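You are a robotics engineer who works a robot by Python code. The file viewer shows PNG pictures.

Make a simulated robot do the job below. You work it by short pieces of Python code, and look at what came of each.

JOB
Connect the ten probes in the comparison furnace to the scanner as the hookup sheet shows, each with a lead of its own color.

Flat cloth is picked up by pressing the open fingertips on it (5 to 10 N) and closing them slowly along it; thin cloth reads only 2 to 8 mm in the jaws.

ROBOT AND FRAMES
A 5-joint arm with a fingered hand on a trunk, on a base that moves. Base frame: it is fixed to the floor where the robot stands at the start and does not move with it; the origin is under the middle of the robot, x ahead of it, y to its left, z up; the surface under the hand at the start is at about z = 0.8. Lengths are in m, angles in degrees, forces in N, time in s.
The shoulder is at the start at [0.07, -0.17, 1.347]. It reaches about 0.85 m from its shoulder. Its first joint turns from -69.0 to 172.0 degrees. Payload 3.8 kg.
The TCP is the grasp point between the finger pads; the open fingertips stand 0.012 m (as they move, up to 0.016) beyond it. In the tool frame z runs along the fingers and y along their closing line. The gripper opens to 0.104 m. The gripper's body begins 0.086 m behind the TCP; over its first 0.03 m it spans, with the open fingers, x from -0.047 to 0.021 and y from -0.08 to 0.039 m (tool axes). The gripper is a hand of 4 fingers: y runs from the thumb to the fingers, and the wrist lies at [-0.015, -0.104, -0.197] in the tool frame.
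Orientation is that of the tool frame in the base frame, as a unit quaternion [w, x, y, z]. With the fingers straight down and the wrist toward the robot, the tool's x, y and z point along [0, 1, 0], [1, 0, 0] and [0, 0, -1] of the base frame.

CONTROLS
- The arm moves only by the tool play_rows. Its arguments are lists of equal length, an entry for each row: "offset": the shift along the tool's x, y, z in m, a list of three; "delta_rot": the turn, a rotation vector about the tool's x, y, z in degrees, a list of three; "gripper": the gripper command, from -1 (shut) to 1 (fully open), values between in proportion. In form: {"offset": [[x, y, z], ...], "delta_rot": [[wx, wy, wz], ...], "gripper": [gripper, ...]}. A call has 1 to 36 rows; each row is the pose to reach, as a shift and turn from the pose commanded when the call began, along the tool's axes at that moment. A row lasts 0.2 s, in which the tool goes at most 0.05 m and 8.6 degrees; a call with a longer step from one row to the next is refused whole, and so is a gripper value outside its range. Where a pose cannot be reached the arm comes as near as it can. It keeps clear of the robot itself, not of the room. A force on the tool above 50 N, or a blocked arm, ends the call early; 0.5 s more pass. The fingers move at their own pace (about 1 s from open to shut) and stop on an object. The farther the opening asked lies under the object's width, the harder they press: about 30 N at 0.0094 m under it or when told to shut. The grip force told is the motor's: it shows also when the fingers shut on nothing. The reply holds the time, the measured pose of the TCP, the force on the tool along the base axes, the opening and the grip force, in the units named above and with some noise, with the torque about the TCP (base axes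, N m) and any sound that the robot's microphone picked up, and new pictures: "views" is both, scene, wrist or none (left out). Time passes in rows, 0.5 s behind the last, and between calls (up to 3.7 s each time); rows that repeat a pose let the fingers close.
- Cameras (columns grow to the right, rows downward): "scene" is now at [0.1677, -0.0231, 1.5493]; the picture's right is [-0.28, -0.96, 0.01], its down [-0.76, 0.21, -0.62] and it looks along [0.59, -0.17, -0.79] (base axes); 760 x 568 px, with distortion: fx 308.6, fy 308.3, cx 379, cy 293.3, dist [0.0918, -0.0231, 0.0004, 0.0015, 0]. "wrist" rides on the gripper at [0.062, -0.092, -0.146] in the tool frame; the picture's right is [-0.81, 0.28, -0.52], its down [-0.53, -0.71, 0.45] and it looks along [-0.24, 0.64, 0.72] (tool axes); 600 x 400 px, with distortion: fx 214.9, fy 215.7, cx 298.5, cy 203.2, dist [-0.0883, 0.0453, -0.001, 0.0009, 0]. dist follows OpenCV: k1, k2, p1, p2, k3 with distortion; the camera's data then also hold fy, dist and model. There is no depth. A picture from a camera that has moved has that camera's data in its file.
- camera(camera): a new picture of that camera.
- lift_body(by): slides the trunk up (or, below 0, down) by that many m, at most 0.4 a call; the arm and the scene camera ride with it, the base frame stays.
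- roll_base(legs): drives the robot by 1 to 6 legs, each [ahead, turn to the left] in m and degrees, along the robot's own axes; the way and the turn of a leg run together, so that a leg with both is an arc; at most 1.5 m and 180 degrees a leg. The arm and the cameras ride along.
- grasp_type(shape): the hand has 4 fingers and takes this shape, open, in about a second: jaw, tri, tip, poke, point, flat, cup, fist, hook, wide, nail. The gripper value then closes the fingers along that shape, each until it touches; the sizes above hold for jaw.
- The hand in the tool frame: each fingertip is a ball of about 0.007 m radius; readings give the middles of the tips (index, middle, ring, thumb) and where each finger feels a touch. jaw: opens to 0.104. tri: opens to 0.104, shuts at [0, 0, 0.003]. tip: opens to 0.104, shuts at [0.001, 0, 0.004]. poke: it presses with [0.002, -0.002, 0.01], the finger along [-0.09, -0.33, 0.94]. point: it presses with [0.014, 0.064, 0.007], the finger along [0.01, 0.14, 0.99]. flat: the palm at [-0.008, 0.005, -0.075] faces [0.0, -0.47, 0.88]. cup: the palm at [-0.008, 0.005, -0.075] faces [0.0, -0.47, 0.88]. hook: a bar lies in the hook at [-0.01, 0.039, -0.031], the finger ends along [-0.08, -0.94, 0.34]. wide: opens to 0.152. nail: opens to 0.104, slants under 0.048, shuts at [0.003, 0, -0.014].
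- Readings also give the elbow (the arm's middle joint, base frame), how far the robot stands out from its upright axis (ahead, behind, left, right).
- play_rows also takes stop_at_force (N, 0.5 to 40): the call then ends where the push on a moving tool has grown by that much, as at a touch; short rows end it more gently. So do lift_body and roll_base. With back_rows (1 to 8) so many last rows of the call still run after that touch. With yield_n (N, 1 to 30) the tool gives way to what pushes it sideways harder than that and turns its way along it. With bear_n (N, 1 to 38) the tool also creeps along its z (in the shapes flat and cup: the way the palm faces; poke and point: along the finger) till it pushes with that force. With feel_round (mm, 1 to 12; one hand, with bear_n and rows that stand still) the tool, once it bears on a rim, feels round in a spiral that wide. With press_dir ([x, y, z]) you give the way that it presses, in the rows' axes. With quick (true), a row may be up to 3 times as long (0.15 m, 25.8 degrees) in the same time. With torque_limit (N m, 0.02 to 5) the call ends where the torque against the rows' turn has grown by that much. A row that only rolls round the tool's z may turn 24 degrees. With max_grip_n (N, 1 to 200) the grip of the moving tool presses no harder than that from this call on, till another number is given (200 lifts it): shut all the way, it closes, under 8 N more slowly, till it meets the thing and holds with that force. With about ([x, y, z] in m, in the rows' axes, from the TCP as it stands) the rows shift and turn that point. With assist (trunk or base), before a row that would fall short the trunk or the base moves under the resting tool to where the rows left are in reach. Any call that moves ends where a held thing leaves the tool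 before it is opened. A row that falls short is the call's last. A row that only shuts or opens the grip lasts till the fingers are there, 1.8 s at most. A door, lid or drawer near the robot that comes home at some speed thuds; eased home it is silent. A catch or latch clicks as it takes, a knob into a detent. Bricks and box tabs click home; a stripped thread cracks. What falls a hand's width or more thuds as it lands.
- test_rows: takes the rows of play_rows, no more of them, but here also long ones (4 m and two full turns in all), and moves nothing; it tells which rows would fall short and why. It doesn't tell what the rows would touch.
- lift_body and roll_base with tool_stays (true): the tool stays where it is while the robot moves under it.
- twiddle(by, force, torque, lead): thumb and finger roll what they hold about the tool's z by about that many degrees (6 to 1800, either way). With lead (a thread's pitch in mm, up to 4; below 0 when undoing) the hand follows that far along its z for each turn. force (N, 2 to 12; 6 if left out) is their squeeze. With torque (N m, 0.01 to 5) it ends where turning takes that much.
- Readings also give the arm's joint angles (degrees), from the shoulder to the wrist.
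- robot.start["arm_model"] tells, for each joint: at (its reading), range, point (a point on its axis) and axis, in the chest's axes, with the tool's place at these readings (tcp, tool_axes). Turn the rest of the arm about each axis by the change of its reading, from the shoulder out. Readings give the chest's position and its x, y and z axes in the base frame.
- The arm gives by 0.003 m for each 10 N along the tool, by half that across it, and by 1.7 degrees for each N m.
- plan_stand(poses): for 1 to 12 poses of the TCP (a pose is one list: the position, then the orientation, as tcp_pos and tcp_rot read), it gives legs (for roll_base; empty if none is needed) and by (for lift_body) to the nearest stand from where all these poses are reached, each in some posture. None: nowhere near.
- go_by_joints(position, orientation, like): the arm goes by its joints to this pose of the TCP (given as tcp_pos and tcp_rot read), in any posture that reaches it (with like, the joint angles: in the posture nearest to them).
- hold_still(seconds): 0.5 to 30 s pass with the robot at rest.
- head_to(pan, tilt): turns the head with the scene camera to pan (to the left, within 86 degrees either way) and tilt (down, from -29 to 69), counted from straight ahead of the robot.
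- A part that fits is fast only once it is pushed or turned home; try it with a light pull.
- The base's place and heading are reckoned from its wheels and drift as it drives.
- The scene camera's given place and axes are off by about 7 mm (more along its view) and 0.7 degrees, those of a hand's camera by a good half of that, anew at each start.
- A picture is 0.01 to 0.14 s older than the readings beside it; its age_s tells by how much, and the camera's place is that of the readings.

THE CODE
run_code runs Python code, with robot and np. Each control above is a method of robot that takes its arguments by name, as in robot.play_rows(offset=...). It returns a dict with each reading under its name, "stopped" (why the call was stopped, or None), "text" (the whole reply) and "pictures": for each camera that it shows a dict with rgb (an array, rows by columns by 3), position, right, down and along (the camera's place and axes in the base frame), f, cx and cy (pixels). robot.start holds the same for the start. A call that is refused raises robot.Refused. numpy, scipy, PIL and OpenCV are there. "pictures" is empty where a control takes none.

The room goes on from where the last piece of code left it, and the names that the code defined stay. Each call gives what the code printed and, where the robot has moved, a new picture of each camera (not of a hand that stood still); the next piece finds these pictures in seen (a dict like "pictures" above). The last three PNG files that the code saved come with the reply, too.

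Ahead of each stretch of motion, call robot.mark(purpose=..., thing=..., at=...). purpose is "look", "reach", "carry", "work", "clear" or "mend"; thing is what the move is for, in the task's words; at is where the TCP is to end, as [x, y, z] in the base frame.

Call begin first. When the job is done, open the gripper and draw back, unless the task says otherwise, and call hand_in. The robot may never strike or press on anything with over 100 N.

Request:
begin()

```text
The code runs in /workdir/runs/start0.
clock: 0.0
tcp_pos: [0.5157, -0.297, 1.0234]
tcp_rot: [-0.001, 0.707, 0.708, 0.002]
wrist_force: [0.7, -0.1, 0.8]
ft_torque: [-0.02, -0.04, -0.01]
grip_width: 0.1035
finger_force: 0.2
shape: jaw
fingertips: [[0.0057, 0.0579, 0.0035], [-0.011, 0.059, 0.0044], [-0.028, 0.0591, -0.0002], [0.0004, -0.0593, 0.0017]]
joint angles: [-51.2, 139.4, 0.0, 121.3, 0.0, -31.0, 139.4]
elbow: [0.2885, -0.3898, 1.4853]
trunk travel left (down, up): [-0.8, 0.14]
robot x, y, heading: [-0.0005, 0.0013, 0.1]
stands out: [0.59, 0.271, 0.309, 0.467]
chest position: [0.0342, -0.0009, 1.3507]
chest axes: [[0.9997, 0.0, -0.0251], [0.0001, 1.0, 0.0003], [0.0251, -0.0003, 0.9997]]
head pan, tilt: [-16.0, 50.5]
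at 0 s; pictures: scene, wrist
```

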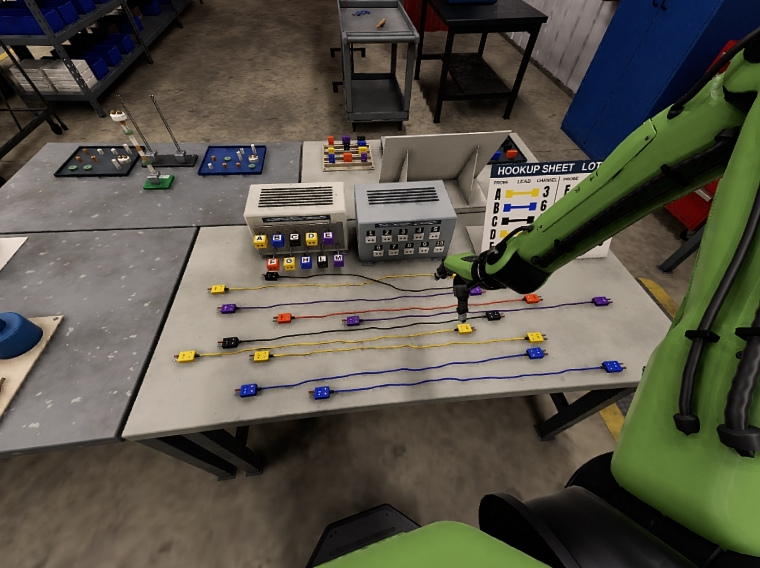

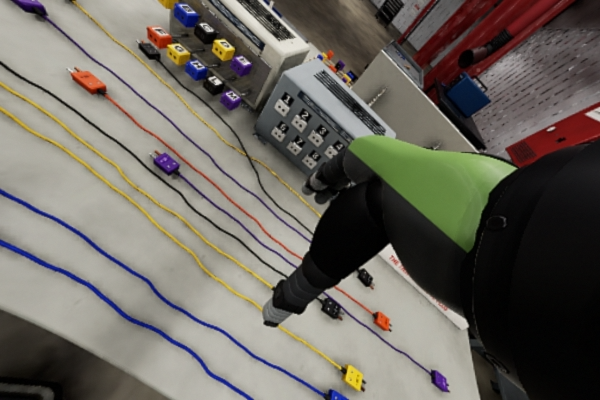

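```python
from PIL import Image
import cv2, json
print(robot.start.keys())
for k,v in robot.start.items():
    if k not in ('pictures','text'): print(k, v)
p=robot.start['pictures']
for c in p:
    print(c,{k:v for k,v in p[c].items() if k!='rgb'})
def crop(pic,x0,y0,x1,y1,s,name):
    im=Image.fromarray(np.asarray(pic['rgb']).astype(np.uint8)).crop((x0,y0,x1,y1)).resize((int((x1-x0)*s),int((y1-y0)*s)),Image.LANCZOS)
    im.save(name)
crop(p['scene'],230,150,630,300,4,'a.png')
crop(p['scene'],160,250,660,420,3,'b.png')
crop(p['wrist'],100,0,400,200,4,'c.png')
```

```text
dict_keys(['stopped', 'text', 'clock', 'tcp_pos', 'tcp_rot', 'wrist_force', 'ft_torque', 'grip_width', 'finger_force', 'shape', 'fingertips', 'joint angles', 'elbow', 'trunk travel left (down, up)', 'robot x, y, heading', 'stands out', 'chest position', 'chest axes', 'head pan, tilt', 'pictures', 'arm_model'])
stopped None
clock 0.0
tcp_pos [0.5157, -0.297, 1.0234]
tcp_rot [-0.001, 0.707, 0.708, 0.002]
wrist_force [0.7, -0.1, 0.8]
ft_torque [-0.02, -0.04, -0.01]
grip_width 0.1035
finger_force 0.2
shape jaw
fingertips [[0.0057, 0.0579, 0.0035], [-0.011, 0.059, 0.0044], [-0.028, 0.0591, -0.0002], [0.0004, -0.0593, 0.0017]]
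joint angles [-51.2, 139.4, 0.0, 121.3, 0.0, -31.0, 139.4]
elbow [0.2885, -0.3898, 1.4853]
trunk travel left (down, up) [-0.8, 0.14]
robot x, y, heading [-0.0005, 0.0013, 0.1]
stands out [0.59, 0.271, 0.309, 0.467]
chest position [0.0342, -0.0009, 1.3507]
chest axes [[0.9997, 0.0, -0.0251], [0.0001, 1.0, 0.0003], [0.0251, -0.0003, 0.9997]]
head pan, tilt [-16.0, 50.5]
arm_model {'at': [-51.23, 139.44, 0.0, 121.28, 0.0, -30.96, 139.45], 'range': [[-66.0, 170.0], [-23.0, 147.0], [0.0, 0.0], [2.0, 144.0], [0.0, 0.0], [-115.0, 115.0], [-172.0, 172.0]], 'point': [[0.0362, -0.1, -0.0031], [0.0362, -0.1692, -0.0031], [0.0953, -0.2354, 0.0469], [0.2523, -0.3899, 0.1409], [0.2997, -0.3758, 0.0592], [0.348, -0.3107, -0.1157], [0.3833, -0.3105, -0.1578]], 'axis': [[0.0, -1.0, 0.0003], [-0.6456, 0.0002, 0.7637], [0.0, 0.0, 0.0], [0.4966, 0.7598, 0.4196], [0.0, 0.0, 0.0], [0.4966, 0.7598, 0.4196], [0.6423, 0.0035, -0.7665]], 'slides': [False, False, False, False, False, False, False], 'tcp': [0.4624, -0.295, -0.3072], 'tool_axes': [[-0.0023, 1.0, 0.0026], [0.9987, 0.0021, 0.0517], [0.0517, 0.0027, -0.9987]]}
scene {'position': array([ 0.1677, -0.0231,  1.5493]), 'right': array([-0.2753, -0.9613,  0.0066]), 'down': array([-0.7573,  0.2126, -0.6175]), 'along': array([ 0.5922, -0.175 , -0.7866]), 'f': 308.6, 'cx': 379.0, 'cy': 293.3, 'fy': 308.3, 'dist': array([ 0.0918, -0.0231,  0.0004,  0.0015,  0.    ]), 'model': 'radial', 'age_s': 0.099}
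wrist {'position': array([ 0.4226, -0.233 ,  1.1709]), 'right': array([ 0.2763, -0.8122,  0.5137]), 'down': array([-0.7106, -0.5325, -0.4598]), 'along': array([ 0.6471, -0.238 , -0.7244]), 'f': 214.9, 'cx': 298.5, 'cy': 203.2, 'fy': 215.7, 'dist': array([-0.0883,  0.0453, -0.001 ,  0.0009,  0.    ]), 'model': 'radial', 'age_s': 0.091}
at 0 s; pictures: a.png, b.png, c.png
```

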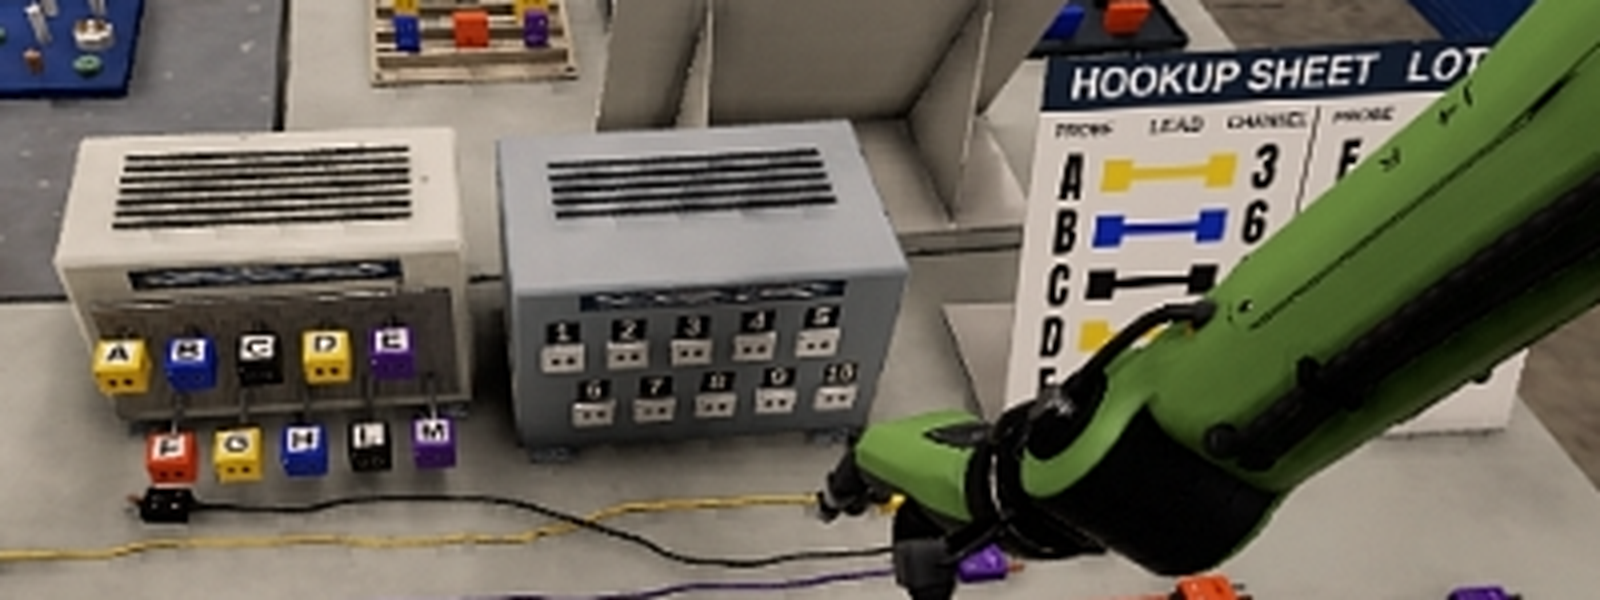

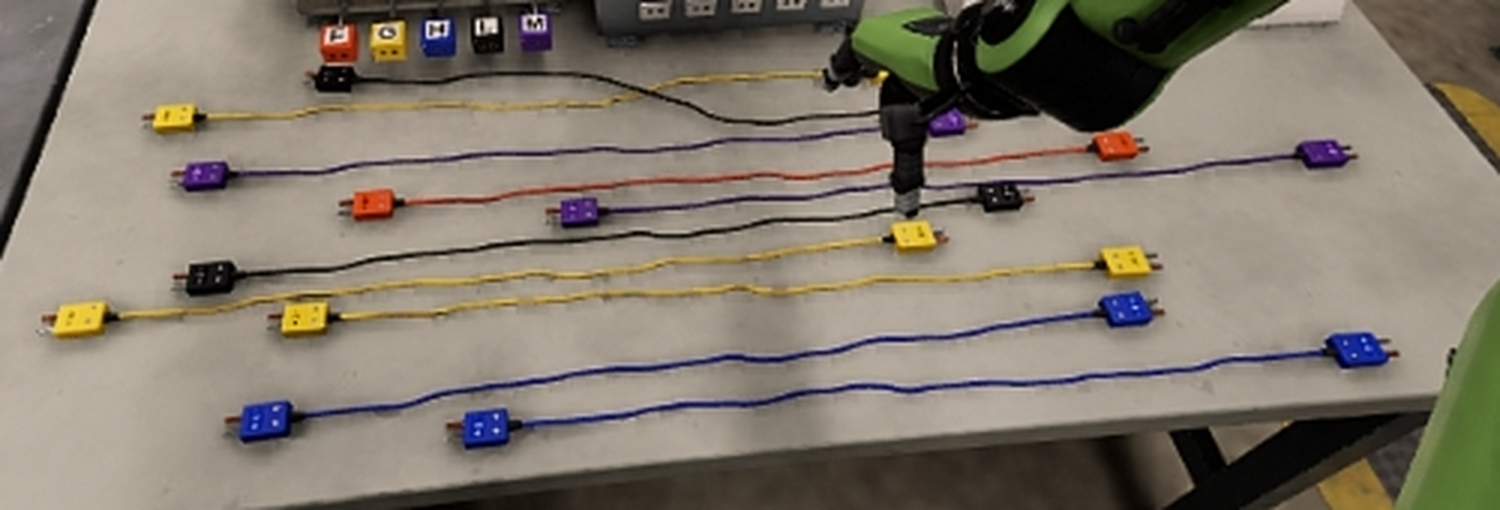

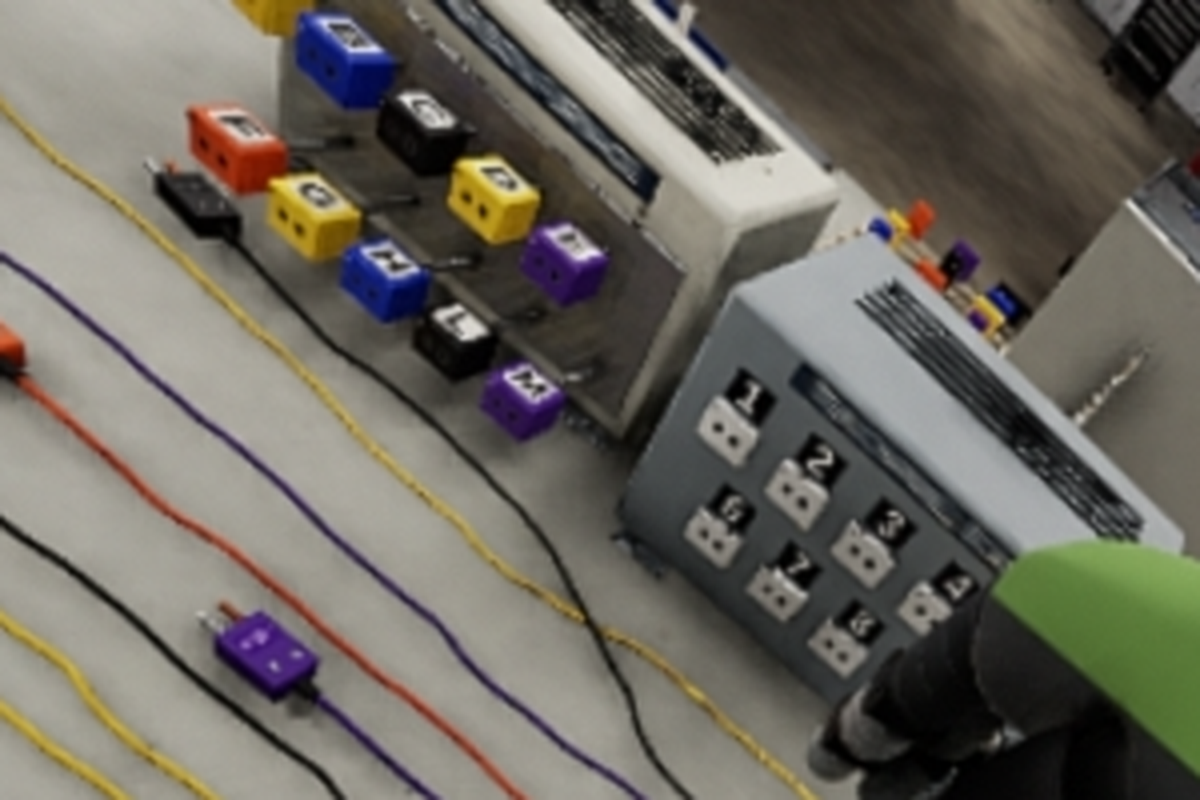

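```python
from scipy.spatial.transform import Rotation as Rot
from scipy.optimize import least_squares
np.set_printoptions(precision=4,suppress=True,linewidth=160)
def Kof(pic): return np.array([[pic['f'],0,pic['cx']],[0,pic['fy'],pic['cy']],[0,0,1.]])
def Rof(pic): return np.array([pic['right'],pic['down'],pic['along']]).T
def ray(pic,uv):
    uv=np.array(uv,float).reshape(-1,1,2)
    n=cv2.undistortPointsIter(uv,Kof(pic),np.array(pic['dist']),None,None,(3,50,1e-9)).reshape(-1,2)
    d=np.c_[n,np.ones(len(n))]@Rof(pic).T
    return d/np.linalg.norm(d,axis=1)[:,None]
def onz(pic,uv,z):
    d=ray(pic,uv); o=np.array(pic['position'])
    return (o+d*((z-o[2])/d[:,2])[:,None]).squeeze()
def proj(pic,P):
    P=np.array(P,float).reshape(-1,3)
    c=(P-pic['position'])@Rof(pic)
    x=c[:,0]/c[:,2];y=c[:,1]/c[:,2];k1,k2,p1,p2,k3=pic['dist']
    r2=x*x+y*y;f=1+k1*r2+k2*r2*r2+k3*r2**3
    xd=x*f+2*p1*x*y+p2*(r2+2*x*x);yd=y*f+p1*(r2+2*y*y)+2*p2*x*y
    return np.c_[pic['f']*xd+pic['cx'],pic['fy']*yd+pic['cy']].squeeze()
def tri(obs):
    A=np.zeros((3,3));b=np.zeros(3)
    for pic,uv in obs:
        d=ray(pic,uv)[0];M=np.eye(3)-np.outer(d,d);A+=M;b+=M@pic['position']
    P=np.linalg.solve(A,b)
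    return P,[np.round(proj(pic,P)-np.array(uv),1) for pic,uv in obs]
S0=p['scene'];W0=p['wrist']
def a_(x,y): return (230+x/4-0.5,150+y/4-0.5)
def b_(x,y): return (160+x/3-0.5,250+y/3-0.5)
def c_(x,y): return (100+x/4-0.5,y/4-0.5)
pairs={'1':((563,361),(727,435)),'2':((627,357),(796,495)),'3':((691,353),(862,557)),'6':((593,414),(712,538)),'7':((654,410),(776,593)),'8':((714,406),(838,651)),
'B':((189,379),(322,66)),'D':((328,371),(474,204)),'E':((393,367),(547,271)),'F':((171,473),(213,155)),'G':((238,470),(294,223)),'H':((303,466),(366,287)),'M':((435,458),(506,409)),
'purple':((None),(268,650))}
for k,(a,c) in pairs.items():
    ua=a_(*a) if a else b_(579,210)
    print(k,*tri([(S0,ua),(W0,c_(*c))]))
pl={'k1L':(334,77),'y1L':(174,117),'p1L':(205,174),'p1R':(947,122),'oL':(373,203),'oR':(1115,144),'p2L':(579,210),'p2R':(1322,152),'k2L':(210,275),'k2R':(1000,196),'y2L':(80,318),'y2R':(914,235),'y3L':(304,317),'y3R':(1125,260),'b1L':(266,419),'b1R':(1126,308),'b2L':(486,426),'b2R':(1356,348)}
for k,v in pl.items(): print(k,onz(S0,b_(*v),0.812))
print('table',onz(S0,[(122,437),(200,227),(640,384),(672,322)],0.8))
def ortho(pic,x0,x1,y0,y1,z,res,name=None):
    xs=np.arange(x1,x0,-res);ys=np.arange(y1,y0,-res)
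    X,Y=np.meshgrid(xs,ys,indexing='ij')
    uv=proj(pic,np.c_[X.ravel(),Y.ravel(),np.full(X.size,z)]).reshape(X.shape+(2,)).astype(np.float32)
    im=cv2.remap(np.asarray(pic['rgb']).astype(np.uint8),uv[...,0],uv[...,1],cv2.INTER_CUBIC)
    if name: Image.fromarray(im).save(name)
    return im
im=ortho(S0,0.3,1.1,-0.9,0.5,0.806,0.001,'a.png')
```

```text
1 [ 0.8622 -0.2     0.9066] [array([ 0.5, -0.8]), array([-1.3,  0.4])]
2 [ 0.8513 -0.2486  0.9088] [array([ 0.7, -0.9]), array([-1.6,  0.3])]
3 [ 0.8413 -0.2971  0.9091] [array([ 0.8, -0.8]), array([-1.6,  0.1])]
6 [ 0.862  -0.2238  0.8443] [array([ 0.4, -0.8]), array([-1.1,  0.4])]
7 [ 0.8522 -0.2732  0.8457] [array([ 0.6, -0.9]), array([-1.4,  0.3])]
8 [ 0.8485 -0.3245  0.8402] [array([ 0.8, -0.9]), array([-1.6,  0.1])]
B [0.9122 0.0757 0.9081] [array([ 0.1, -0.2]), array([-0.3,  0.2])]
D [ 0.8915 -0.0244  0.9109] [array([ 0.1, -0.3]), array([-0.4,  0.2])]
E [ 0.8877 -0.0724  0.9072] [array([ 0.2, -0.4]), array([-0.6,  0.3])]
F [0.8774 0.107  0.8488] [array([-0. ,  0.2]), array([ 0.3, -0.1])]
G [0.8709 0.0581 0.8475] [array([ 0.1, -0.3]), array([-0.4,  0.3])]
H [0.8638 0.0099 0.846 ] [array([ 0.1, -0.4]), array([-0.5,  0.4])]
M [ 0.8449 -0.09    0.8471] [array([ 0.1, -0.6]), array([-0.7,  0.5])]
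purple [ 0.6538 -0.0888  0.8086] [array([0. , 0.1]), array([ 0.1, -0.1])]
k1L [0.8845 0.1203 0.812 ]
y1L [0.8715 0.2743 0.812 ]
p1L [0.7904 0.2448 0.812 ]
p1R [ 0.6555 -0.4719  0.812 ]
oL [0.713  0.0964 0.812 ]
oR [ 0.5863 -0.6153  0.812 ]
p2L [ 0.6521 -0.0885  0.812 ]
p2R [ 0.5262 -0.7946  0.812 ]
k2L [0.6749 0.2391 0.812 ]
k2R [ 0.56  -0.478  0.812]
y2L [0.6622 0.3404 0.812 ]
y2R [ 0.5417 -0.381   0.812 ]
y3L [0.6099 0.163  0.812 ]
y3R [ 0.4687 -0.5493  0.812 ]
b1L [0.5269 0.1949 0.812 ]
b1R [ 0.4269 -0.5226  0.812 ]
b2L [0.4714 0.0288 0.812 ]
b2R [ 0.3481 -0.6792  0.812 ]
table [[ 0.5028  0.4536  0.8   ]
 [ 1.1947  0.3432  0.8   ]
 [ 0.2946 -0.7184  0.8   ]
 [ 0.4192 -0.9343  0.8   ]]
at 0 s; pictures: a.png
```

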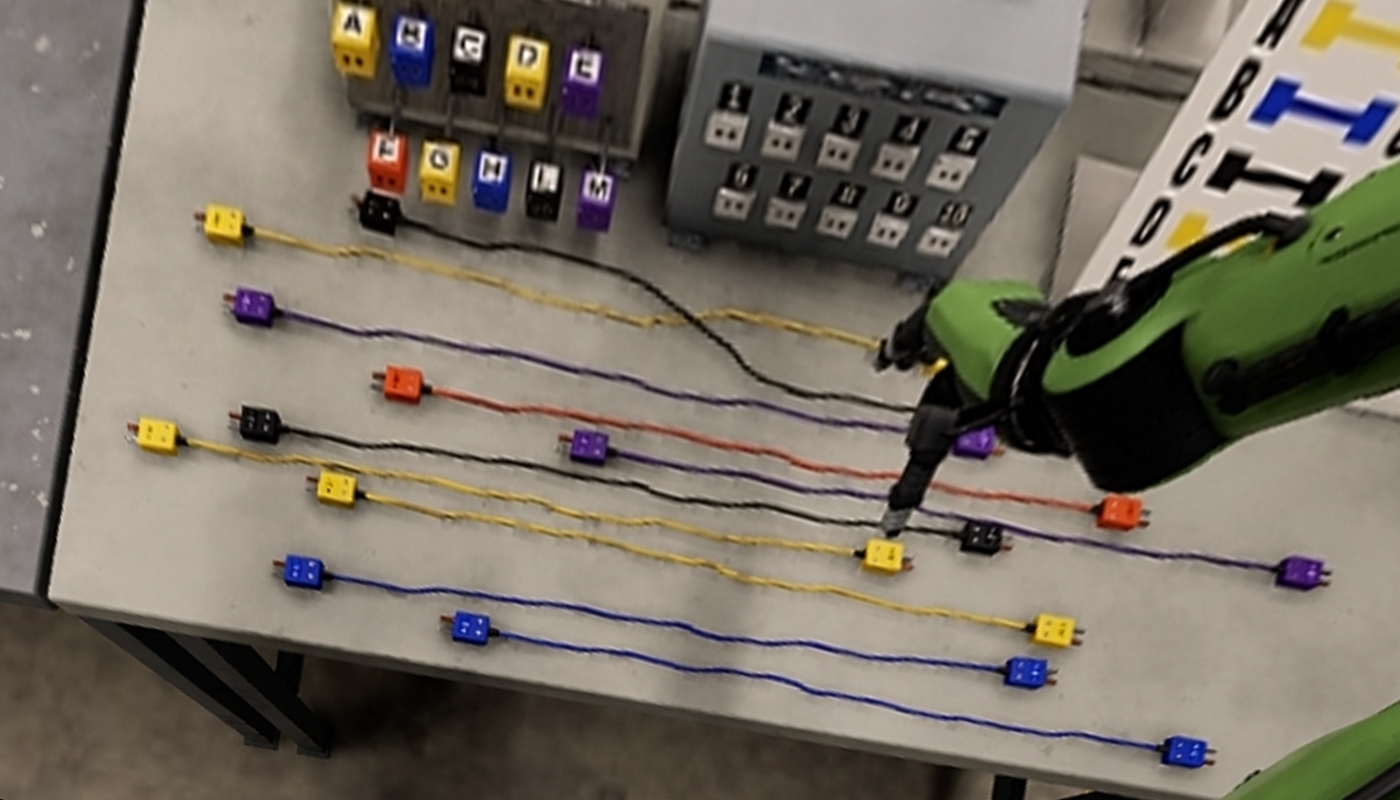

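```python
AM=robot.start['arm_model']
JI=[0,1,3,5,6]
Q0=np.array(AM['at'])[JI];RNG=np.array(AM['range'])[JI];PT=np.array(AM['point'])[JI];AX=np.array(AM['axis'])[JI]
AX=AX/np.linalg.norm(AX,axis=1)[:,None]
T0p=np.array(AM['tcp']);T0R=Rot.from_matrix(np.array(AM['tool_axes']).T).as_matrix()
def rod(a,t):
    K=np.array([[0,-a[2],a[1]],[a[2],0,-a[0]],[-a[1],a[0],0]]);return np.eye(3)+np.sin(t)*K+(1-np.cos(t))*K@K
def fk_chest(q,pts=False):
    R=np.eye(3);t=np.zeros(3);P=[]
    for i in range(5):
        P.append(R@PT[i]+t)
        Ri=rod(AX[i],np.radians(q[i]-Q0[i]));ti=PT[i]-Ri@PT[i]
        t=R@ti+t;R=R@Ri
    return (R@T0p+t,R@T0R,P) if pts else (R@T0p+t,R@T0R)
def Rz(d): return rod([0,0,1],np.radians(d))
RC=np.array(robot.start['chest axes']).T;RC=Rot.from_matrix(RC).as_matrix()
def chest(base,h):
    Rb=Rz(base[2]);return np.array([base[0],base[1],0])+Rb@np.array([0.0347,-0.002,h]),Rb@RC
def fk(q,base,h,pts=False):
    c,Rc=chest(base,h);o=fk_chest(q,pts)
    return (c+Rc@o[0],Rc@o[1],[c+Rc@x for x in o[2]]) if pts else (c+Rc@o[0],Rc@o[1])
def q2R(q): return Rot.from_quat([q[1],q[2],q[3],q[0]]).as_matrix()
def R2q(R): x=Rot.from_matrix(R).as_quat();return [x[3],x[0],x[1],x[2]]
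print(fk(Q0,(0,0,0),1.3507,True))
print('zero',fk_chest(np.zeros(5),True))
Wt=T0R.T@(PT[3]-T0p);At=T0R.T@AX[4];print('wrist in tool',Wt,'roll axis',At, T0R.T@(PT[4]-T0p))
print(tri([(S0,b_(334,77)),(W0,c_(197,198))]))
def ori(psi,s,tau,roll=0):
    d=np.array([np.cos(np.radians(psi)),np.sin(np.radians(psi)),0]);l=np.array([-d[1],d[0],0])
    z=np.cos(np.radians(tau))*np.array([0,0,-1.])+np.sin(np.radians(tau))*d
    y=-l if s=='A' else l
    return rod(d,np.radians(roll))@np.array([np.cross(y,z),y,z]).T
# zero-pose geometry
_,_,Pz=fk_chest(np.zeros(5),True)
for a in Pz: print(a)
```

```text
(array([ 0.4892, -0.2969,  1.0319]), array([[-0.0021,  0.9996,  0.0266],
       [ 1.    ,  0.0021,  0.003 ],
       [ 0.0029,  0.0266, -0.9996]]), [array([ 0.0708, -0.102 ,  1.3467]), array([ 0.0708, -0.1712,  1.3466]), array([ 0.2904, -0.392 ,  1.4851]), array([ 0.3797, -0.3127,  1.2262]), array([ 0.4139, -0.3125,  1.1832])])
zero (array([ 0.022 , -0.1546, -0.8471]), array([[-0.0001,  0.8136, -0.5814],
       [ 1.    , -0.0001, -0.0003],
       [-0.0003, -0.5814, -0.8136]]), [array([ 0.0362, -0.1   , -0.0031]), array([ 0.0362, -0.1692, -0.0031]), array([ 0.0743, -0.1693, -0.3418]), array([ 0.0518, -0.1694, -0.6259]), array([ 0.0532, -0.1695, -0.6809])])
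wrist in tool [-0.0149 -0.1044 -0.1972] roll axis [0.0001 0.6018 0.7987] [-0.0149 -0.0713 -0.1533]
(array([0.8807, 0.1195, 0.8159]), [array([0., 0.]), array([0., 0.])])
[ 0.0362 -0.1    -0.0031]
[ 0.0362 -0.1692 -0.0031]
[ 0.0743 -0.1693 -0.3418]
[ 0.0518 -0.1694 -0.6259]
[ 0.0532 -0.1695 -0.6809]
at 0 s; pictures: none, as the robot has not moved
```

```python
st=robot.start
def tipsW(r,P=None,R=None):
    P=np.array(r['tcp_pos']) if P is None else P; R=q2R(r['tcp_rot']) if R is None else R
    return P+np.array(r['fingertips'])@R.T
u1=proj(S0,tipsW(st));Pm,Rm=fk(Q0,(0,0,0),1.3507);u2=proj(S0,tipsW(st,Pm,Rm))
print(u1,u2)
def show(pic,box,s,name,marks=()):
    x0,y0,x1,y1=box
    im=np.array(Image.fromarray(np.asarray(pic['rgb']).astype(np.uint8)).crop(box).resize((int((x1-x0)*s),int((y1-y0)*s)),Image.BICUBIC))
    for uv,col in marks:
        for u in np.array(uv).reshape(-1,2):
            cv2.drawMarker(im,(int(round((u[0]+.5-x0)*s-.5)),int(round((u[1]+.5-y0)*s-.5))),col,cv2.MARKER_CROSS,14,1)
    if name: Image.fromarray(im).save(name)
    return im
show(S0,(410,240,530,340),8,'a.png',[(u1,(255,0,0)),(u2,(0,255,255))])
show(W0,(200,100,450,350),4,'b.png',[(proj(W0,tipsW(st)),(255,0,0))])
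r=robot.camera(camera='scene');print(r['text']); print(r.keys())
print(robot.test_rows(offset=[[0,0,0.1]],delta_rot=[[0,0,0]],gripper=[1])['text'])
```

```text
[[441.7984 276.7799]
 [448.3685 275.2028]
 [455.6857 272.3178]
 [467.4412 317.3718]] [[447.3068 282.5211]
 [454.0785 280.8311]
 [461.6878 277.8831]
 [474.3602 326.2155]]
taken
dict_keys(['stopped', 'text', 'taken', 'pictures'])
would fall short: row 1 (row 1: the arm can't take that pose from this posture; short by 0.096 m and 0.0 degrees; the last pose is in reach with the trunk moved by -0.1 m; with assist the robot looks for a place from which the rows are in reach)
fingertips at the last pose, as now bent (base frame): [[0.568, -0.29, 0.928], [0.569, -0.307, 0.927], [0.569, -0.324, 0.931], [0.451, -0.296, 0.929]]
at 0 s; pictures: scene, wrist, a.png, b.png
```

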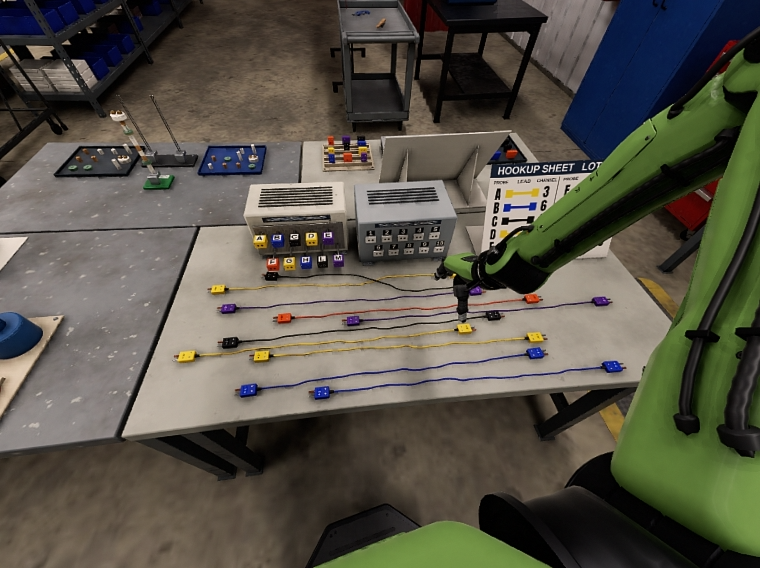

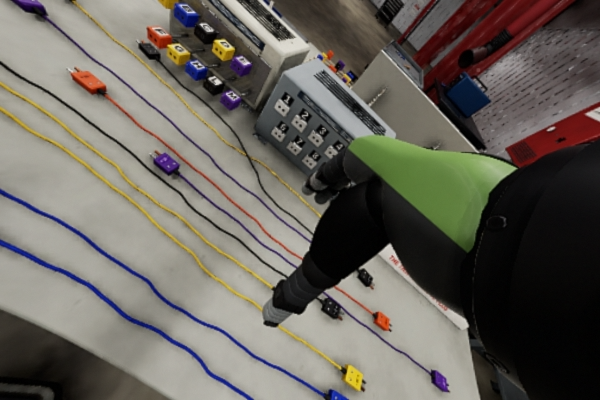

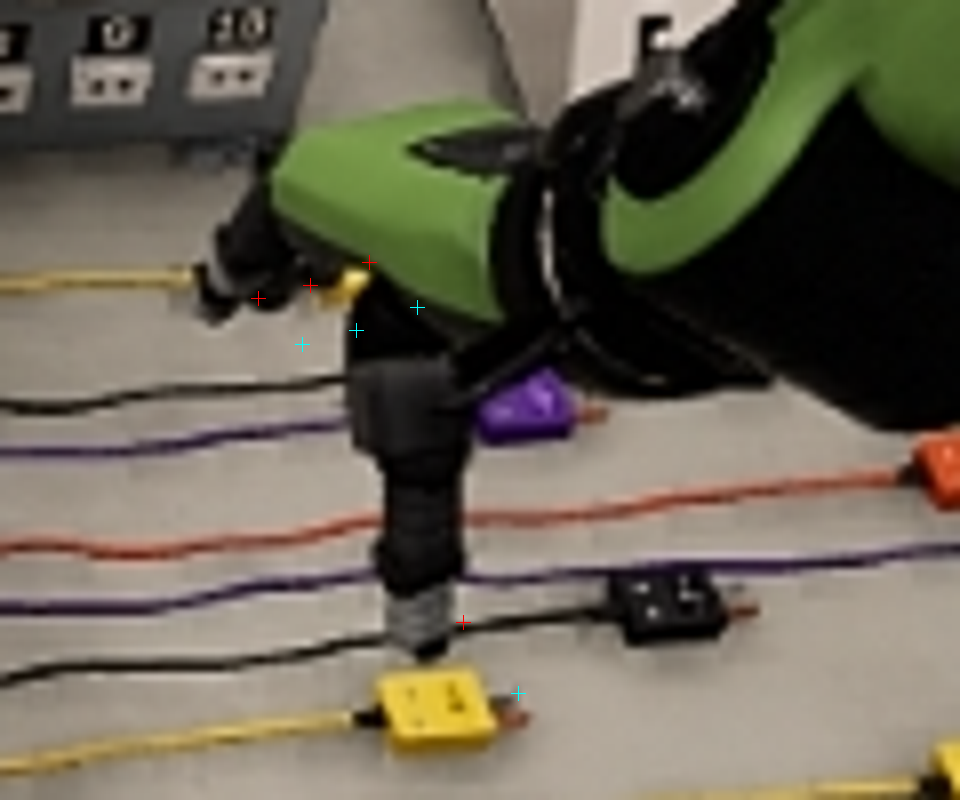

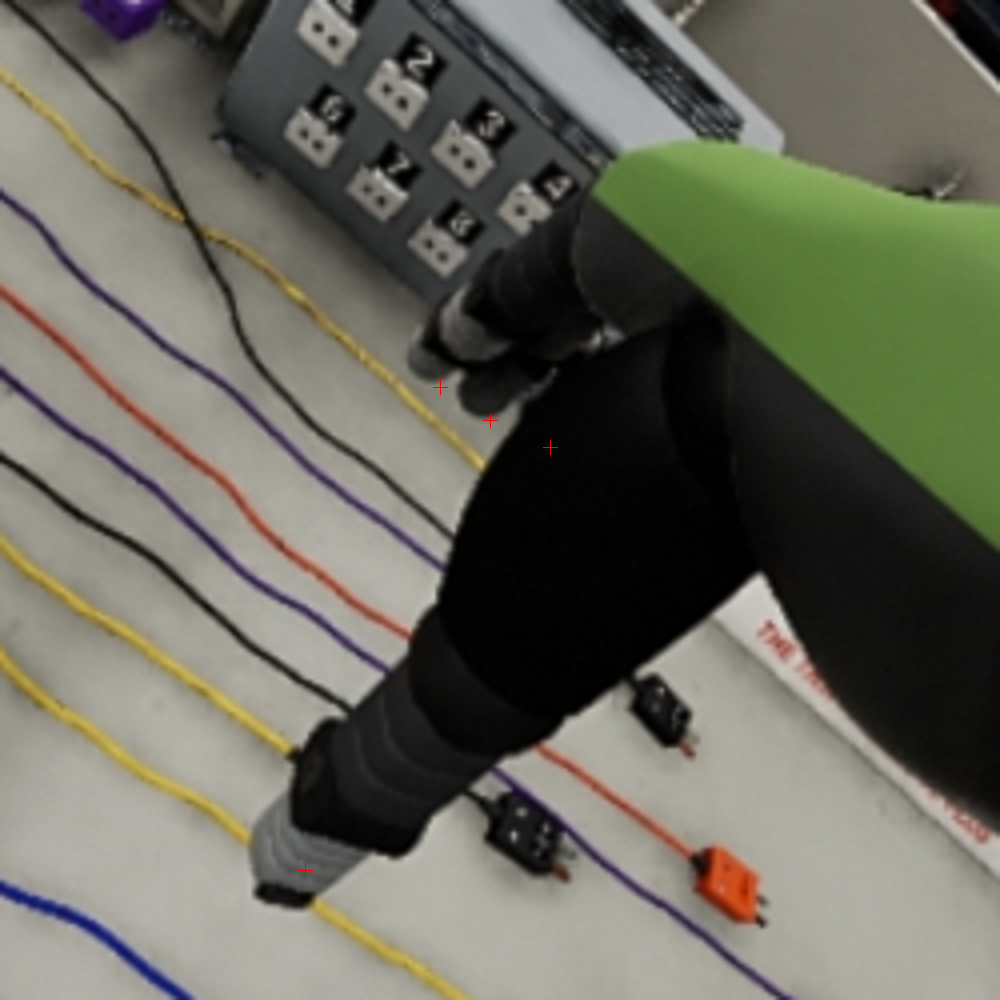

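```python
def tr(off,rot=(0,0,0)):
    r=robot.test_rows(offset=[list(off)],delta_rot=[list(rot)],gripper=[1]);return r
for off in [(0,0,0),(0,0,.01),(0,0,.02),(0,0,.03),(0,0,.05),(0,0,-.01),(0,0,-.03),(0,0,-.05),(.02,0,0),(-.02,0,0),(0,.02,0),(0,-.02,0),(0,.05,0),(.05,0,0)]:
    r=tr(off);print(off,r['text'])
print(r.keys(),r)
for rot in [(5,0,0),(-5,0,0),(0,5,0),(0,-5,0),(0,0,5),(0,0,-5)]:
    print(rot,tr((0,0,0),rot)['text'])
r=robot.plan_stand(poses=[[0.713,0.096,0.812]+R2q(ori(80,'A',30))]);print(r)
```

```text
d and 0.0 to the left; with assist the robot looks for a place from which the rows are in reach)
fingertips at the last pose, as now bent (base frame): [[0.567, -0.29, 0.998], [0.568, -0.307, 0.997], [0.569, -0.324, 1.001], [0.45, -0.296, 0.999]]
(0, 0, 0.05) would fall short: row 1 (row 1: the arm can't take that pose from this posture; short by 0.046 m and 0.0 degrees; the last pose is in reach with the trunk moved by -0.05 m; with assist the robot looks for a place from which the rows are in reach)
fingertips at the last pose, as now bent (base frame): [[0.567, -0.29, 0.978], [0.569, -0.307, 0.977], [0.569, -0.324, 0.981], [0.45, -0.296, 0.979]]
(0, 0, -0.01) would fall short: row 1 (row 1: the arm can't take that pose from this posture; short by 0.008 m and 0.0 degrees; no clear posture reaches the last pose from here; it does with the tool turned by [11.0, 11.0, 0.0] degrees about the base axes; with assist the robot looks for a place from which the rows are in reach)
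fingertips at the last pose, as now bent (base frame): [[0.567, -0.29, 1.038], [0.568, -0.307, 1.037], [0.568, -0.324, 1.041], [0.45, -0.297, 1.039]]
(0, 0, -0.03) would fall short: row 1 (row 1: the arm can't take that pose from this posture; short by 0.028 m and 0.0 degrees; no clear posture reaches the last pose from here; it does with the tool turned by [-21.0, -21.0, 0.0] degrees about the base axes; with assist the robot looks for a place from which the rows are in reach)
fingertips at the last pose, as now bent (base frame): [[0.567, -0.29, 1.058], [0.568, -0.307, 1.057], [0.568, -0.324, 1.061], [0.45, -0.297, 1.059]]
(0, 0, -0.05) would fall short: row 1 (row 1: the arm can't take that pose from this posture; short by 0.047 m and 0.0 degrees; the last pose is in reach with the trunk moved by 0.05 m; with assist the robot looks for a place from which the rows are in reach)
fingertips at the last pose, as now bent (base frame): [[0.567, -0.29, 1.078], [0.568, -0.307, 1.077], [0.568, -0.324, 1.081], [0.45, -0.297, 1.079]]
(0.02, 0, 0) would fall short: row 1 (row 1: joint 2 at its end (1 is at the shoulder); short by 0.007 m and 0.0 degrees; no clear posture reaches the last pose from here; with assist the robot looks for a place from which the rows are in reach)
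fingertips at the last pose, as now bent (base frame): [[0.567, -0.27, 1.028], [0.568, -0.287, 1.027], [0.568, -0.304, 1.031], [0.45, -0.276, 1.029]]
(-0.02, 0, 0) every row is in reach
fingertips at the last pose, as now bent (base frame): [[0.567, -0.31, 1.028], [0.568, -0.327, 1.027], [0.568, -0.344, 1.031], [0.45, -0.316, 1.029]]
(0, 0.02, 0) would fall short: row 1 (row 1: joint 2 at its end (1 is at the shoulder); short by 0.005 m and 0.0 degrees; no clear posture reaches the last pose from here; with assist the robot looks for a place from which the rows are in reach)
fingertips at the last pose, as now bent (base frame): [[0.587, -0.29, 1.028], [0.588, -0.307, 1.027], [0.588, -0.324, 1.031], [0.47, -0.296, 1.029]]
(0, -0.02, 0) would fall short: row 1 (row 1: the arm can't take that pose from this posture; short by 0.01 m and 0.0 degrees; no clear posture reaches the last pose from here; with assist the robot looks for a place from which the rows are in reach)
fingertips at the last pose, as now bent (base frame): [[0.547, -0.29, 1.028], [0.548, -0.307, 1.027], [0.548, -0.324, 1.031], [0.43, -0.297, 1.029]]
(0, 0.05, 0) would fall short: row 1 (row 1: joint 2 at its end (1 is at the shoulder); short by 0.034 m and 0.0 degrees; no clear posture reaches the last pose from here; with assist the robot looks for a place from which the rows are in reach)
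fingertips at the last pose, as now bent (base frame): [[0.617, -0.29, 1.028], [0.618, -0.307, 1.027], [0.618, -0.324, 1.031], [0.5, -0.296, 1.029]]
(0.05, 0, 0) would fall short: row 1 (row 1: joint 2 at its end (1 is at the shoulder); short by 0.037 m and 0.0 degrees; no clear posture reaches the last pose from here; it does with the base 0.1 m ahead and 0.0 to the left; with assist the robot looks for a place from which the rows are in reach)
fingertips at the last pose, as now bent (base frame): [[0.567, -0.24, 1.028], [0.568, -0.257, 1.027], [0.568, -0.274, 1.031], [0.45, -0.246, 1.029]]
dict_keys(['stopped', 'text', 'would fall short', 'fingertips at the last pose, as now bent (base frame)', 'pictures']) {'stopped': None, 'text': 'would fall short: row 1 (row 1: joint 2 at its end (1 is at the shoulder); short by 0.037 m and 0.0 degrees; no clear posture reaches the last pose from here; it does with the base 0.1 m ahead and 0.0 to the left; with assist the robot looks for a place from which the rows are in reach)\nfingertips at the last pose, as now bent (base frame): [[0.567, -0.24, 1.028], [0.568, -0.257, 1.027], [0.568, -0.274, 1.031], [0.45, -0.246, 1.029]]', 'would fall short': 'row 1 (row 1: joint 2 at its end (1 is at the shoulder); short by 0.037 m and 0.0 degrees; no clear posture reaches the last pose from here; it does with the base 0.1 m ahead and 0.0 to the left; with assist the robot looks for a place from which the rows are in reach)', 'fingertips at the last pose, as now bent (base frame)': [[0.567, -0.24, 1.028], [0.568, -0.257, 1.027], [0.568, -0.274, 1.031], [0.45, -0.246, 1.029]], 'pictures': {}}
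(5, 0, 0) would fall short: row 1 (row 1: the arm can't take that pose from this posture; short by 0.002 m and 4.0 degrees; no clear posture reaches the last pose from here; it does with the tool turned by [11.0, 11.0, -1.0] degrees about the base axes; with assist the robot looks for a place from which the rows are in reach)
fingertips at the last pose, as now bent (base frame): [[0.567, -0.29, 1.023], [0.568, -0.307, 1.022], [0.568, -0.324, 1.026], [0.45, -0.297, 1.034]]
(-5, 0, 0) would fall short: row 1 (row 1: the arm can't take that pose from this posture; short by 0.001 m and 4.0 degrees; no clear posture reaches the last pose from here; with assist the robot looks for a place from which the rows are in reach)
fingertips at the last pose, as now bent (base frame): [[0.567, -0.29, 1.033], [0.569, -0.307, 1.032], [0.568, -0.324, 1.036], [0.451, -0.296, 1.024]]
(0, 5, 0) would fall short: row 1 (row 1: the arm can't take that pose from this posture; short by 0.001 m and 4.0 degrees; no clear posture reaches the last pose from here; with assist the robot looks for a place from which the rows are in reach)
fingertips at the last pose, as now bent (base frame): [[0.567, -0.29, 1.029], [0.568, -0.307, 1.026], [0.568, -0.324, 1.029], [0.45, -0.296, 1.029]]
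(0, -5, 0) would fall short: row 1 (row 1: the arm can't take that pose from this posture; short by 0.002 m and 4.0 degrees; no clear posture reaches the last pose from here; with assist the robot looks for a place from which the rows are in reach)
fingertips at the last pose, as now bent (base frame): [[0.567, -0.291, 1.028], [0.568, -0.308, 1.028], [0.568, -0.324, 1.034], [0.45, -0.297, 1.029]]
(0, 0, 5) would fall short: row 1 (row 1: the arm can't take that pose from this posture; short by 0.002 m and 4.0 degrees; no clear posture reaches the last pose from here; it does with the tool turned by [11.0, 10.0, 0.0] degrees about the base axes; with assist the robot looks for a place from which the rows are in reach)
fingertips at the last pose, as now bent (base frame): [[0.568, -0.295, 1.028], [0.567, -0.312, 1.027], [0.566, -0.329, 1.031], [0.451, -0.291, 1.029]]
(0, 0, -5) would fall short: row 1 (row 1: the arm can't take that pose from this posture; short by 0.001 m and 4.0 degrees; no clear posture reaches the last pose from here; with assist the robot looks for a place from which the rows are in reach)
fingertips at the last pose, as now bent (base frame): [[0.567, -0.285, 1.028], [0.569, -0.302, 1.027], [0.571, -0.319, 1.031], [0.451, -0.302, 1.029]]
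{'stopped': None, 'text': 'legs: [[0.075, 0.0], [0.0, 15.0]]\nby: -0.2', 'legs': [[0.075, 0.0], [0.0, 15.0]], 'by': -0.2, 'pictures': {}}
at 0 s; pictures: scene, wrist
```

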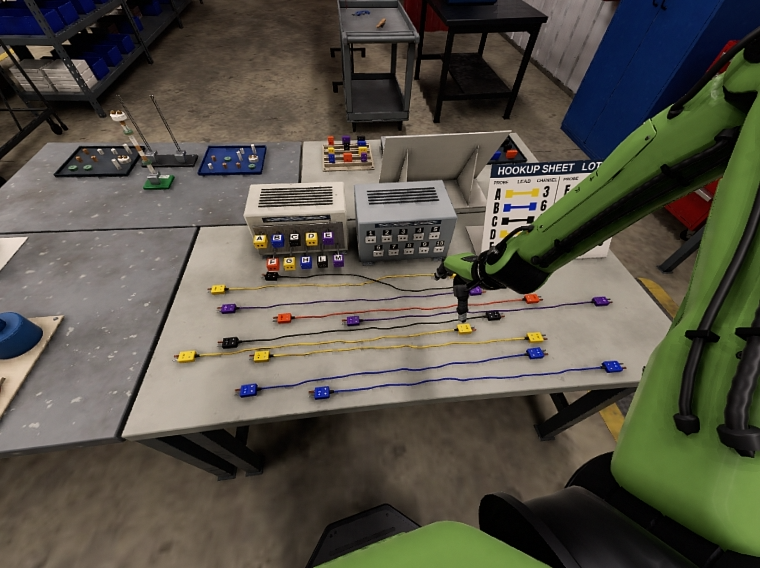

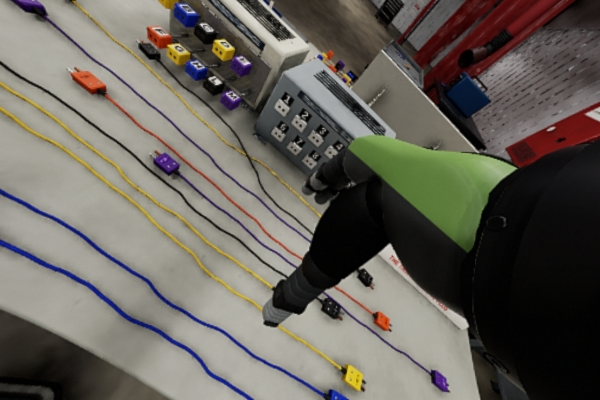

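```python
def rel_rows(q0,qs):
    p0,R0=fk_chest(q0);off=[];rot=[]
    for q in qs:
        p1,R1=fk_chest(q);off.append((R0.T@(p1-p0)).tolist());rot.append(Rot.from_matrix(R0.T@R1).as_rotvec(degrees=True).tolist())
    return off,rot
for qt in [[-30,110,100,-30,120],[10,60,70,-30,90],[40,30,50,-10,60],[20,40,70,-60,140]]:
    qs=[Q0+(np.array(qt)-Q0)*t for t in np.linspace(0,1,21)[1:]]
    off,rot=rel_rows(Q0,qs)
    r=robot.test_rows(offset=off,delta_rot=rot,gripper=[1]*len(off));print(qt,fk(qs[-1],(0,0,0),1.35)[0],r['text'])
print(tr((0,0,0))['text']);print(tr((0,0,0.01))['text']);print(tr((0,0,0.005))['text'])
```

```text
[-30, 110, 100, -30, 120] [ 0.5828 -0.5231  1.1699] would fall short: row 12, 13, 15, 16, 17, 18, 19, 20 (row 12: the arm can't take that pose from this posture; short by 0.007 m and 1.0 degrees; no clear posture reaches the last pose from here; it does with the tool turned by [12.0, 7.0, 5.0] degrees about the base axes; with assist the robot looks for a place from which the rows are in reach)
fingertips at the last pose, as now bent (base frame): [[0.657, -0.535, 1.194], [0.652, -0.552, 1.194], [0.644, -0.567, 1.197], [0.56, -0.505, 1.136]]
[10, 60, 70, -30, 90] [ 0.5625 -0.6936  1.0851] would fall short: row 5, 6, 7, 8, 9, 10, 11, 12, 13, 14, 15, 16, 17, 18, 19, 20 (row 5: the arm can't take that pose from this posture; short by 0.034 m and 5.0 degrees; the last pose is in reach with the trunk moved by -0.1 m; with assist the robot looks for a place from which the rows are in reach)
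fingertips at the last pose, as now bent (base frame): [[0.608, -0.737, 1.114], [0.597, -0.747, 1.106], [0.582, -0.756, 1.102], [0.567, -0.646, 1.052]]
[40, 30, 50, -10, 60] [ 0.7619 -0.4965  1.0913] would fall short: row 3, 4, 5, 6, 7, 8, 9, 10, 11, 12, 13, 14, 15, 16, 17, 18, 19, 20 (row 3: the arm can't take that pose from this posture; short by 0.049 m and 6.0 degrees; another posture of the arm reaches the last pose; with assist the robot looks for a place from which the rows are in reach)
fingertips at the last pose, as now bent (base frame): [[0.813, -0.532, 1.119], [0.808, -0.545, 1.109], [0.799, -0.557, 1.101], [0.759, -0.455, 1.05]]
[20, 40, 70, -60, 140] [ 0.5887 -0.5965  0.9765] would fall short: row 11, 12, 13, 14, 15, 16, 17, 18, 19, 20 (row 11: joint 5 at its end (1 is at the shoulder); short by 0.009 m and 3.0 degrees; no clear posture reaches the last pose from here; it does with the tool turned by [0.0, -14.0, 4.0] degrees about the base axes; with assist the robot looks for a place from which the rows are in reach)
fingertips at the last pose, as now bent (base frame): [[0.588, -0.649, 0.957], [0.582, -0.641, 0.943], [0.571, -0.631, 0.933], [0.633, -0.547, 0.994]]
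every row is in reach
fingertips at the last pose, as now bent (base frame): [[0.567, -0.29, 1.028], [0.568, -0.307, 1.027], [0.568, -0.324, 1.031], [0.45, -0.296, 1.029]]
would fall short: row 1 (row 1: the arm can't take that pose from this posture; short by 0.006 m and 0.0 degrees; no clear posture reaches the last pose from here; with assist the robot looks for a place from which the rows are in reach)
fingertips at the last pose, as now bent (base frame): [[0.567, -0.29, 1.018], [0.568, -0.307, 1.017], [0.568, -0.324, 1.021], [0.45, -0.296, 1.019]]
every row is in reach
fingertips at the last pose, as now bent (base frame): [[0.567, -0.29, 1.023], [0.568, -0.307, 1.022], [0.568, -0.324, 1.026], [0.45, -0.296, 1.024]]
at 0 s; pictures: scene, wrist
```

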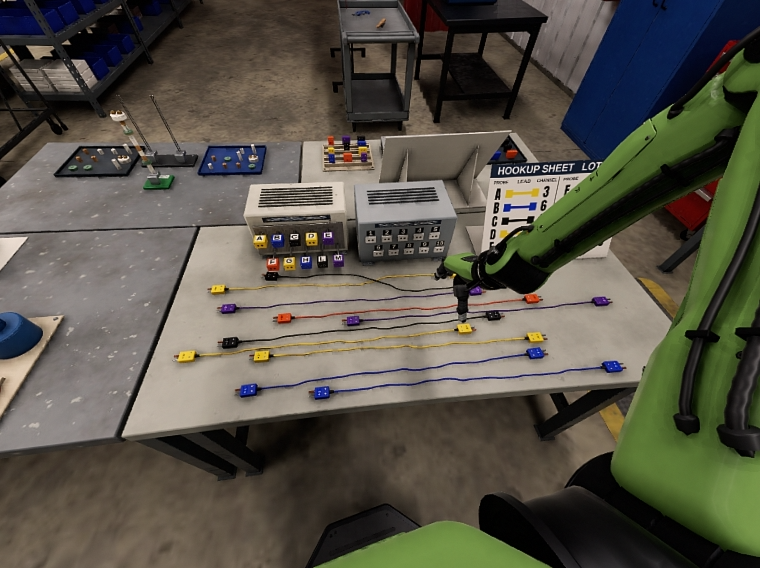

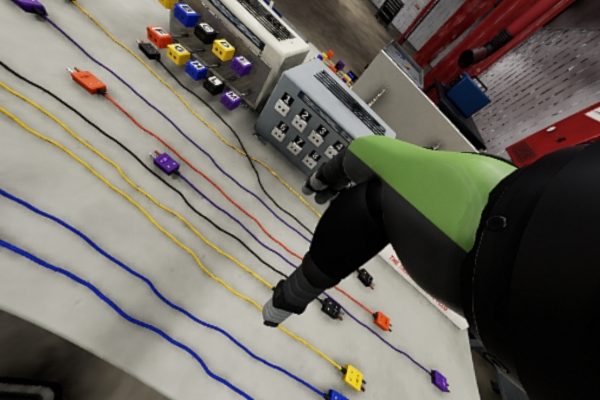

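```python
Pc=np.array([0.5093,-0.296,1.0312]);Rc0=q2R(st['tcp_rot'])
def ik_c(P,R,c,Rch,q0,wr=0.1):
    def f(q):
        p_,R_=fk_chest(q);return np.r_[c+Rch@p_-P,wr*Rot.from_matrix(R.T@Rch@R_).as_rotvec()]
    s=least_squares(f,q0,bounds=(RNG[:,0]-3,RNG[:,1]+3));return s.x,s.fun
Ry=lambda d: rod([0,1,0],np.radians(d))
H={'read':(np.array([0.0342,-0.0009,1.3507]),RC),'upright':(np.array([0,0,1.3507]),np.eye(3)),'rel':(Pc-Rc0@T0R.T@T0p,Rc0@T0R.T)}
for k,(c,Rch) in H.items():
    print(k,c,ik_c(Pc,Rc0,c,Rch,Q0),ik_c(np.array(st['tcp_pos']),Rc0,c,Rch,Q0))
def trow(qs,c,Rch):
    off=[];rot=[]
    for q in qs:
        p1,R1=fk_chest(q);p1=c+Rch@p1;R1=Rch@R1
        off.append((Rc0.T@(p1-Pc)).tolist());rot.append(Rot.from_matrix(Rc0.T@R1).as_rotvec(degrees=True).tolist())
    return robot.test_rows(offset=off,delta_rot=rot,gripper=[1]*len(off))
for k,(c,Rch) in H.items():
  for j,d in [(0,20),(1,-20),(2,-30),(3,-30),(4,-40)]:
    qt=Q0.copy();qt[j]+=d
    qs=[Q0+(qt-Q0)*t for t in np.linspace(0,1,11)[1:]]
    print(k,j,trow(qs,c,Rch)['text'][:150].split('\n')[0])
```

```text
read [ 0.0342 -0.0009  1.3507] (array([-52.6837, 143.8847, 116.312 , -25.9755, 143.9678]), array([-0.    , -0.    ,  0.    ,  0.0001, -0.0001,  0.    ])) (array([-54.5717, 146.05  , 114.3087, -25.4619, 146.142 ]), array([-0.0001, -0.0001,  0.0004,  0.0012, -0.0012,  0.0009]))
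upright [0.     0.     1.3507] (array([-56.8059, 149.9171, 108.9701, -20.9167, 150.027 ]), array([-0.0001, -0.    ,  0.0004,  0.0013, -0.0017,  0.0013])) (array([-57.9384, 150.    , 107.2094, -19.8333, 150.9933]), array([-0.0032, -0.0037,  0.0027,  0.0023, -0.0013,  0.0029]))
rel [ 0.0631 -0.0012  1.3617] (array([-51.23, 139.44, 121.28, -30.96, 139.45]), array([ 0.,  0.,  0.,  0.,  0., -0.])) (array([-53.145 , 142.093 , 119.2389, -30.2705, 142.1181]), array([-0.0001, -0.0001,  0.0005,  0.0015, -0.0012,  0.0009]))
read 0 every row is in reach
read 1 every row is in reach
read 2 every row is in reach
read 3 every row is in reach
read 4 every row is in reach
upright 0 would fall short: row 1, 2, 3, 4, 5, 6, 7, 8, 9, 10 (row 1: the arm can't take that pose from this posture; short by 0.035 m and 3.0 degrees; no clear
upright 1 would fall short: row 1, 2, 3, 4, 5, 6, 7, 8, 9, 10 (row 1: the arm can't take that pose from this posture; short by 0.035 m and 2.0 degrees; no clear
upright 2 would fall short: row 1, 2, 3, 4 (row 1: the arm can't take that pose from this posture; short by 0.026 m and 4.0 degrees; another posture of the arm 
upright 3 would fall short: row 1, 2, 3 (row 1: the arm can't take that pose from this posture; short by 0.032 m and 4.0 degrees; no clear posture reaches the l
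upright 4 would fall short: row 1, 2, 3, 4, 5, 6, 7, 8, 9, 10 (row 1: the arm can't take that pose from this posture; short by 0.036 m and 3.0 degrees; no clear
rel 0 would fall short: row 9, 10 (row 9: joint 2 at its end (1 is at the shoulder); short by 0.017 m and 3.0 degrees; no clear posture reaches the last pos
rel 1 every row is in reach
rel 2 every row is in reach
rel 3 would fall short: row 10 (row 10: the arm can't take that pose from this posture; short by 0.012 m and 3.0 degrees; the last pose is in reach with the
rel 4 every row is in reach
at 0 s; pictures: scene, wrist
```

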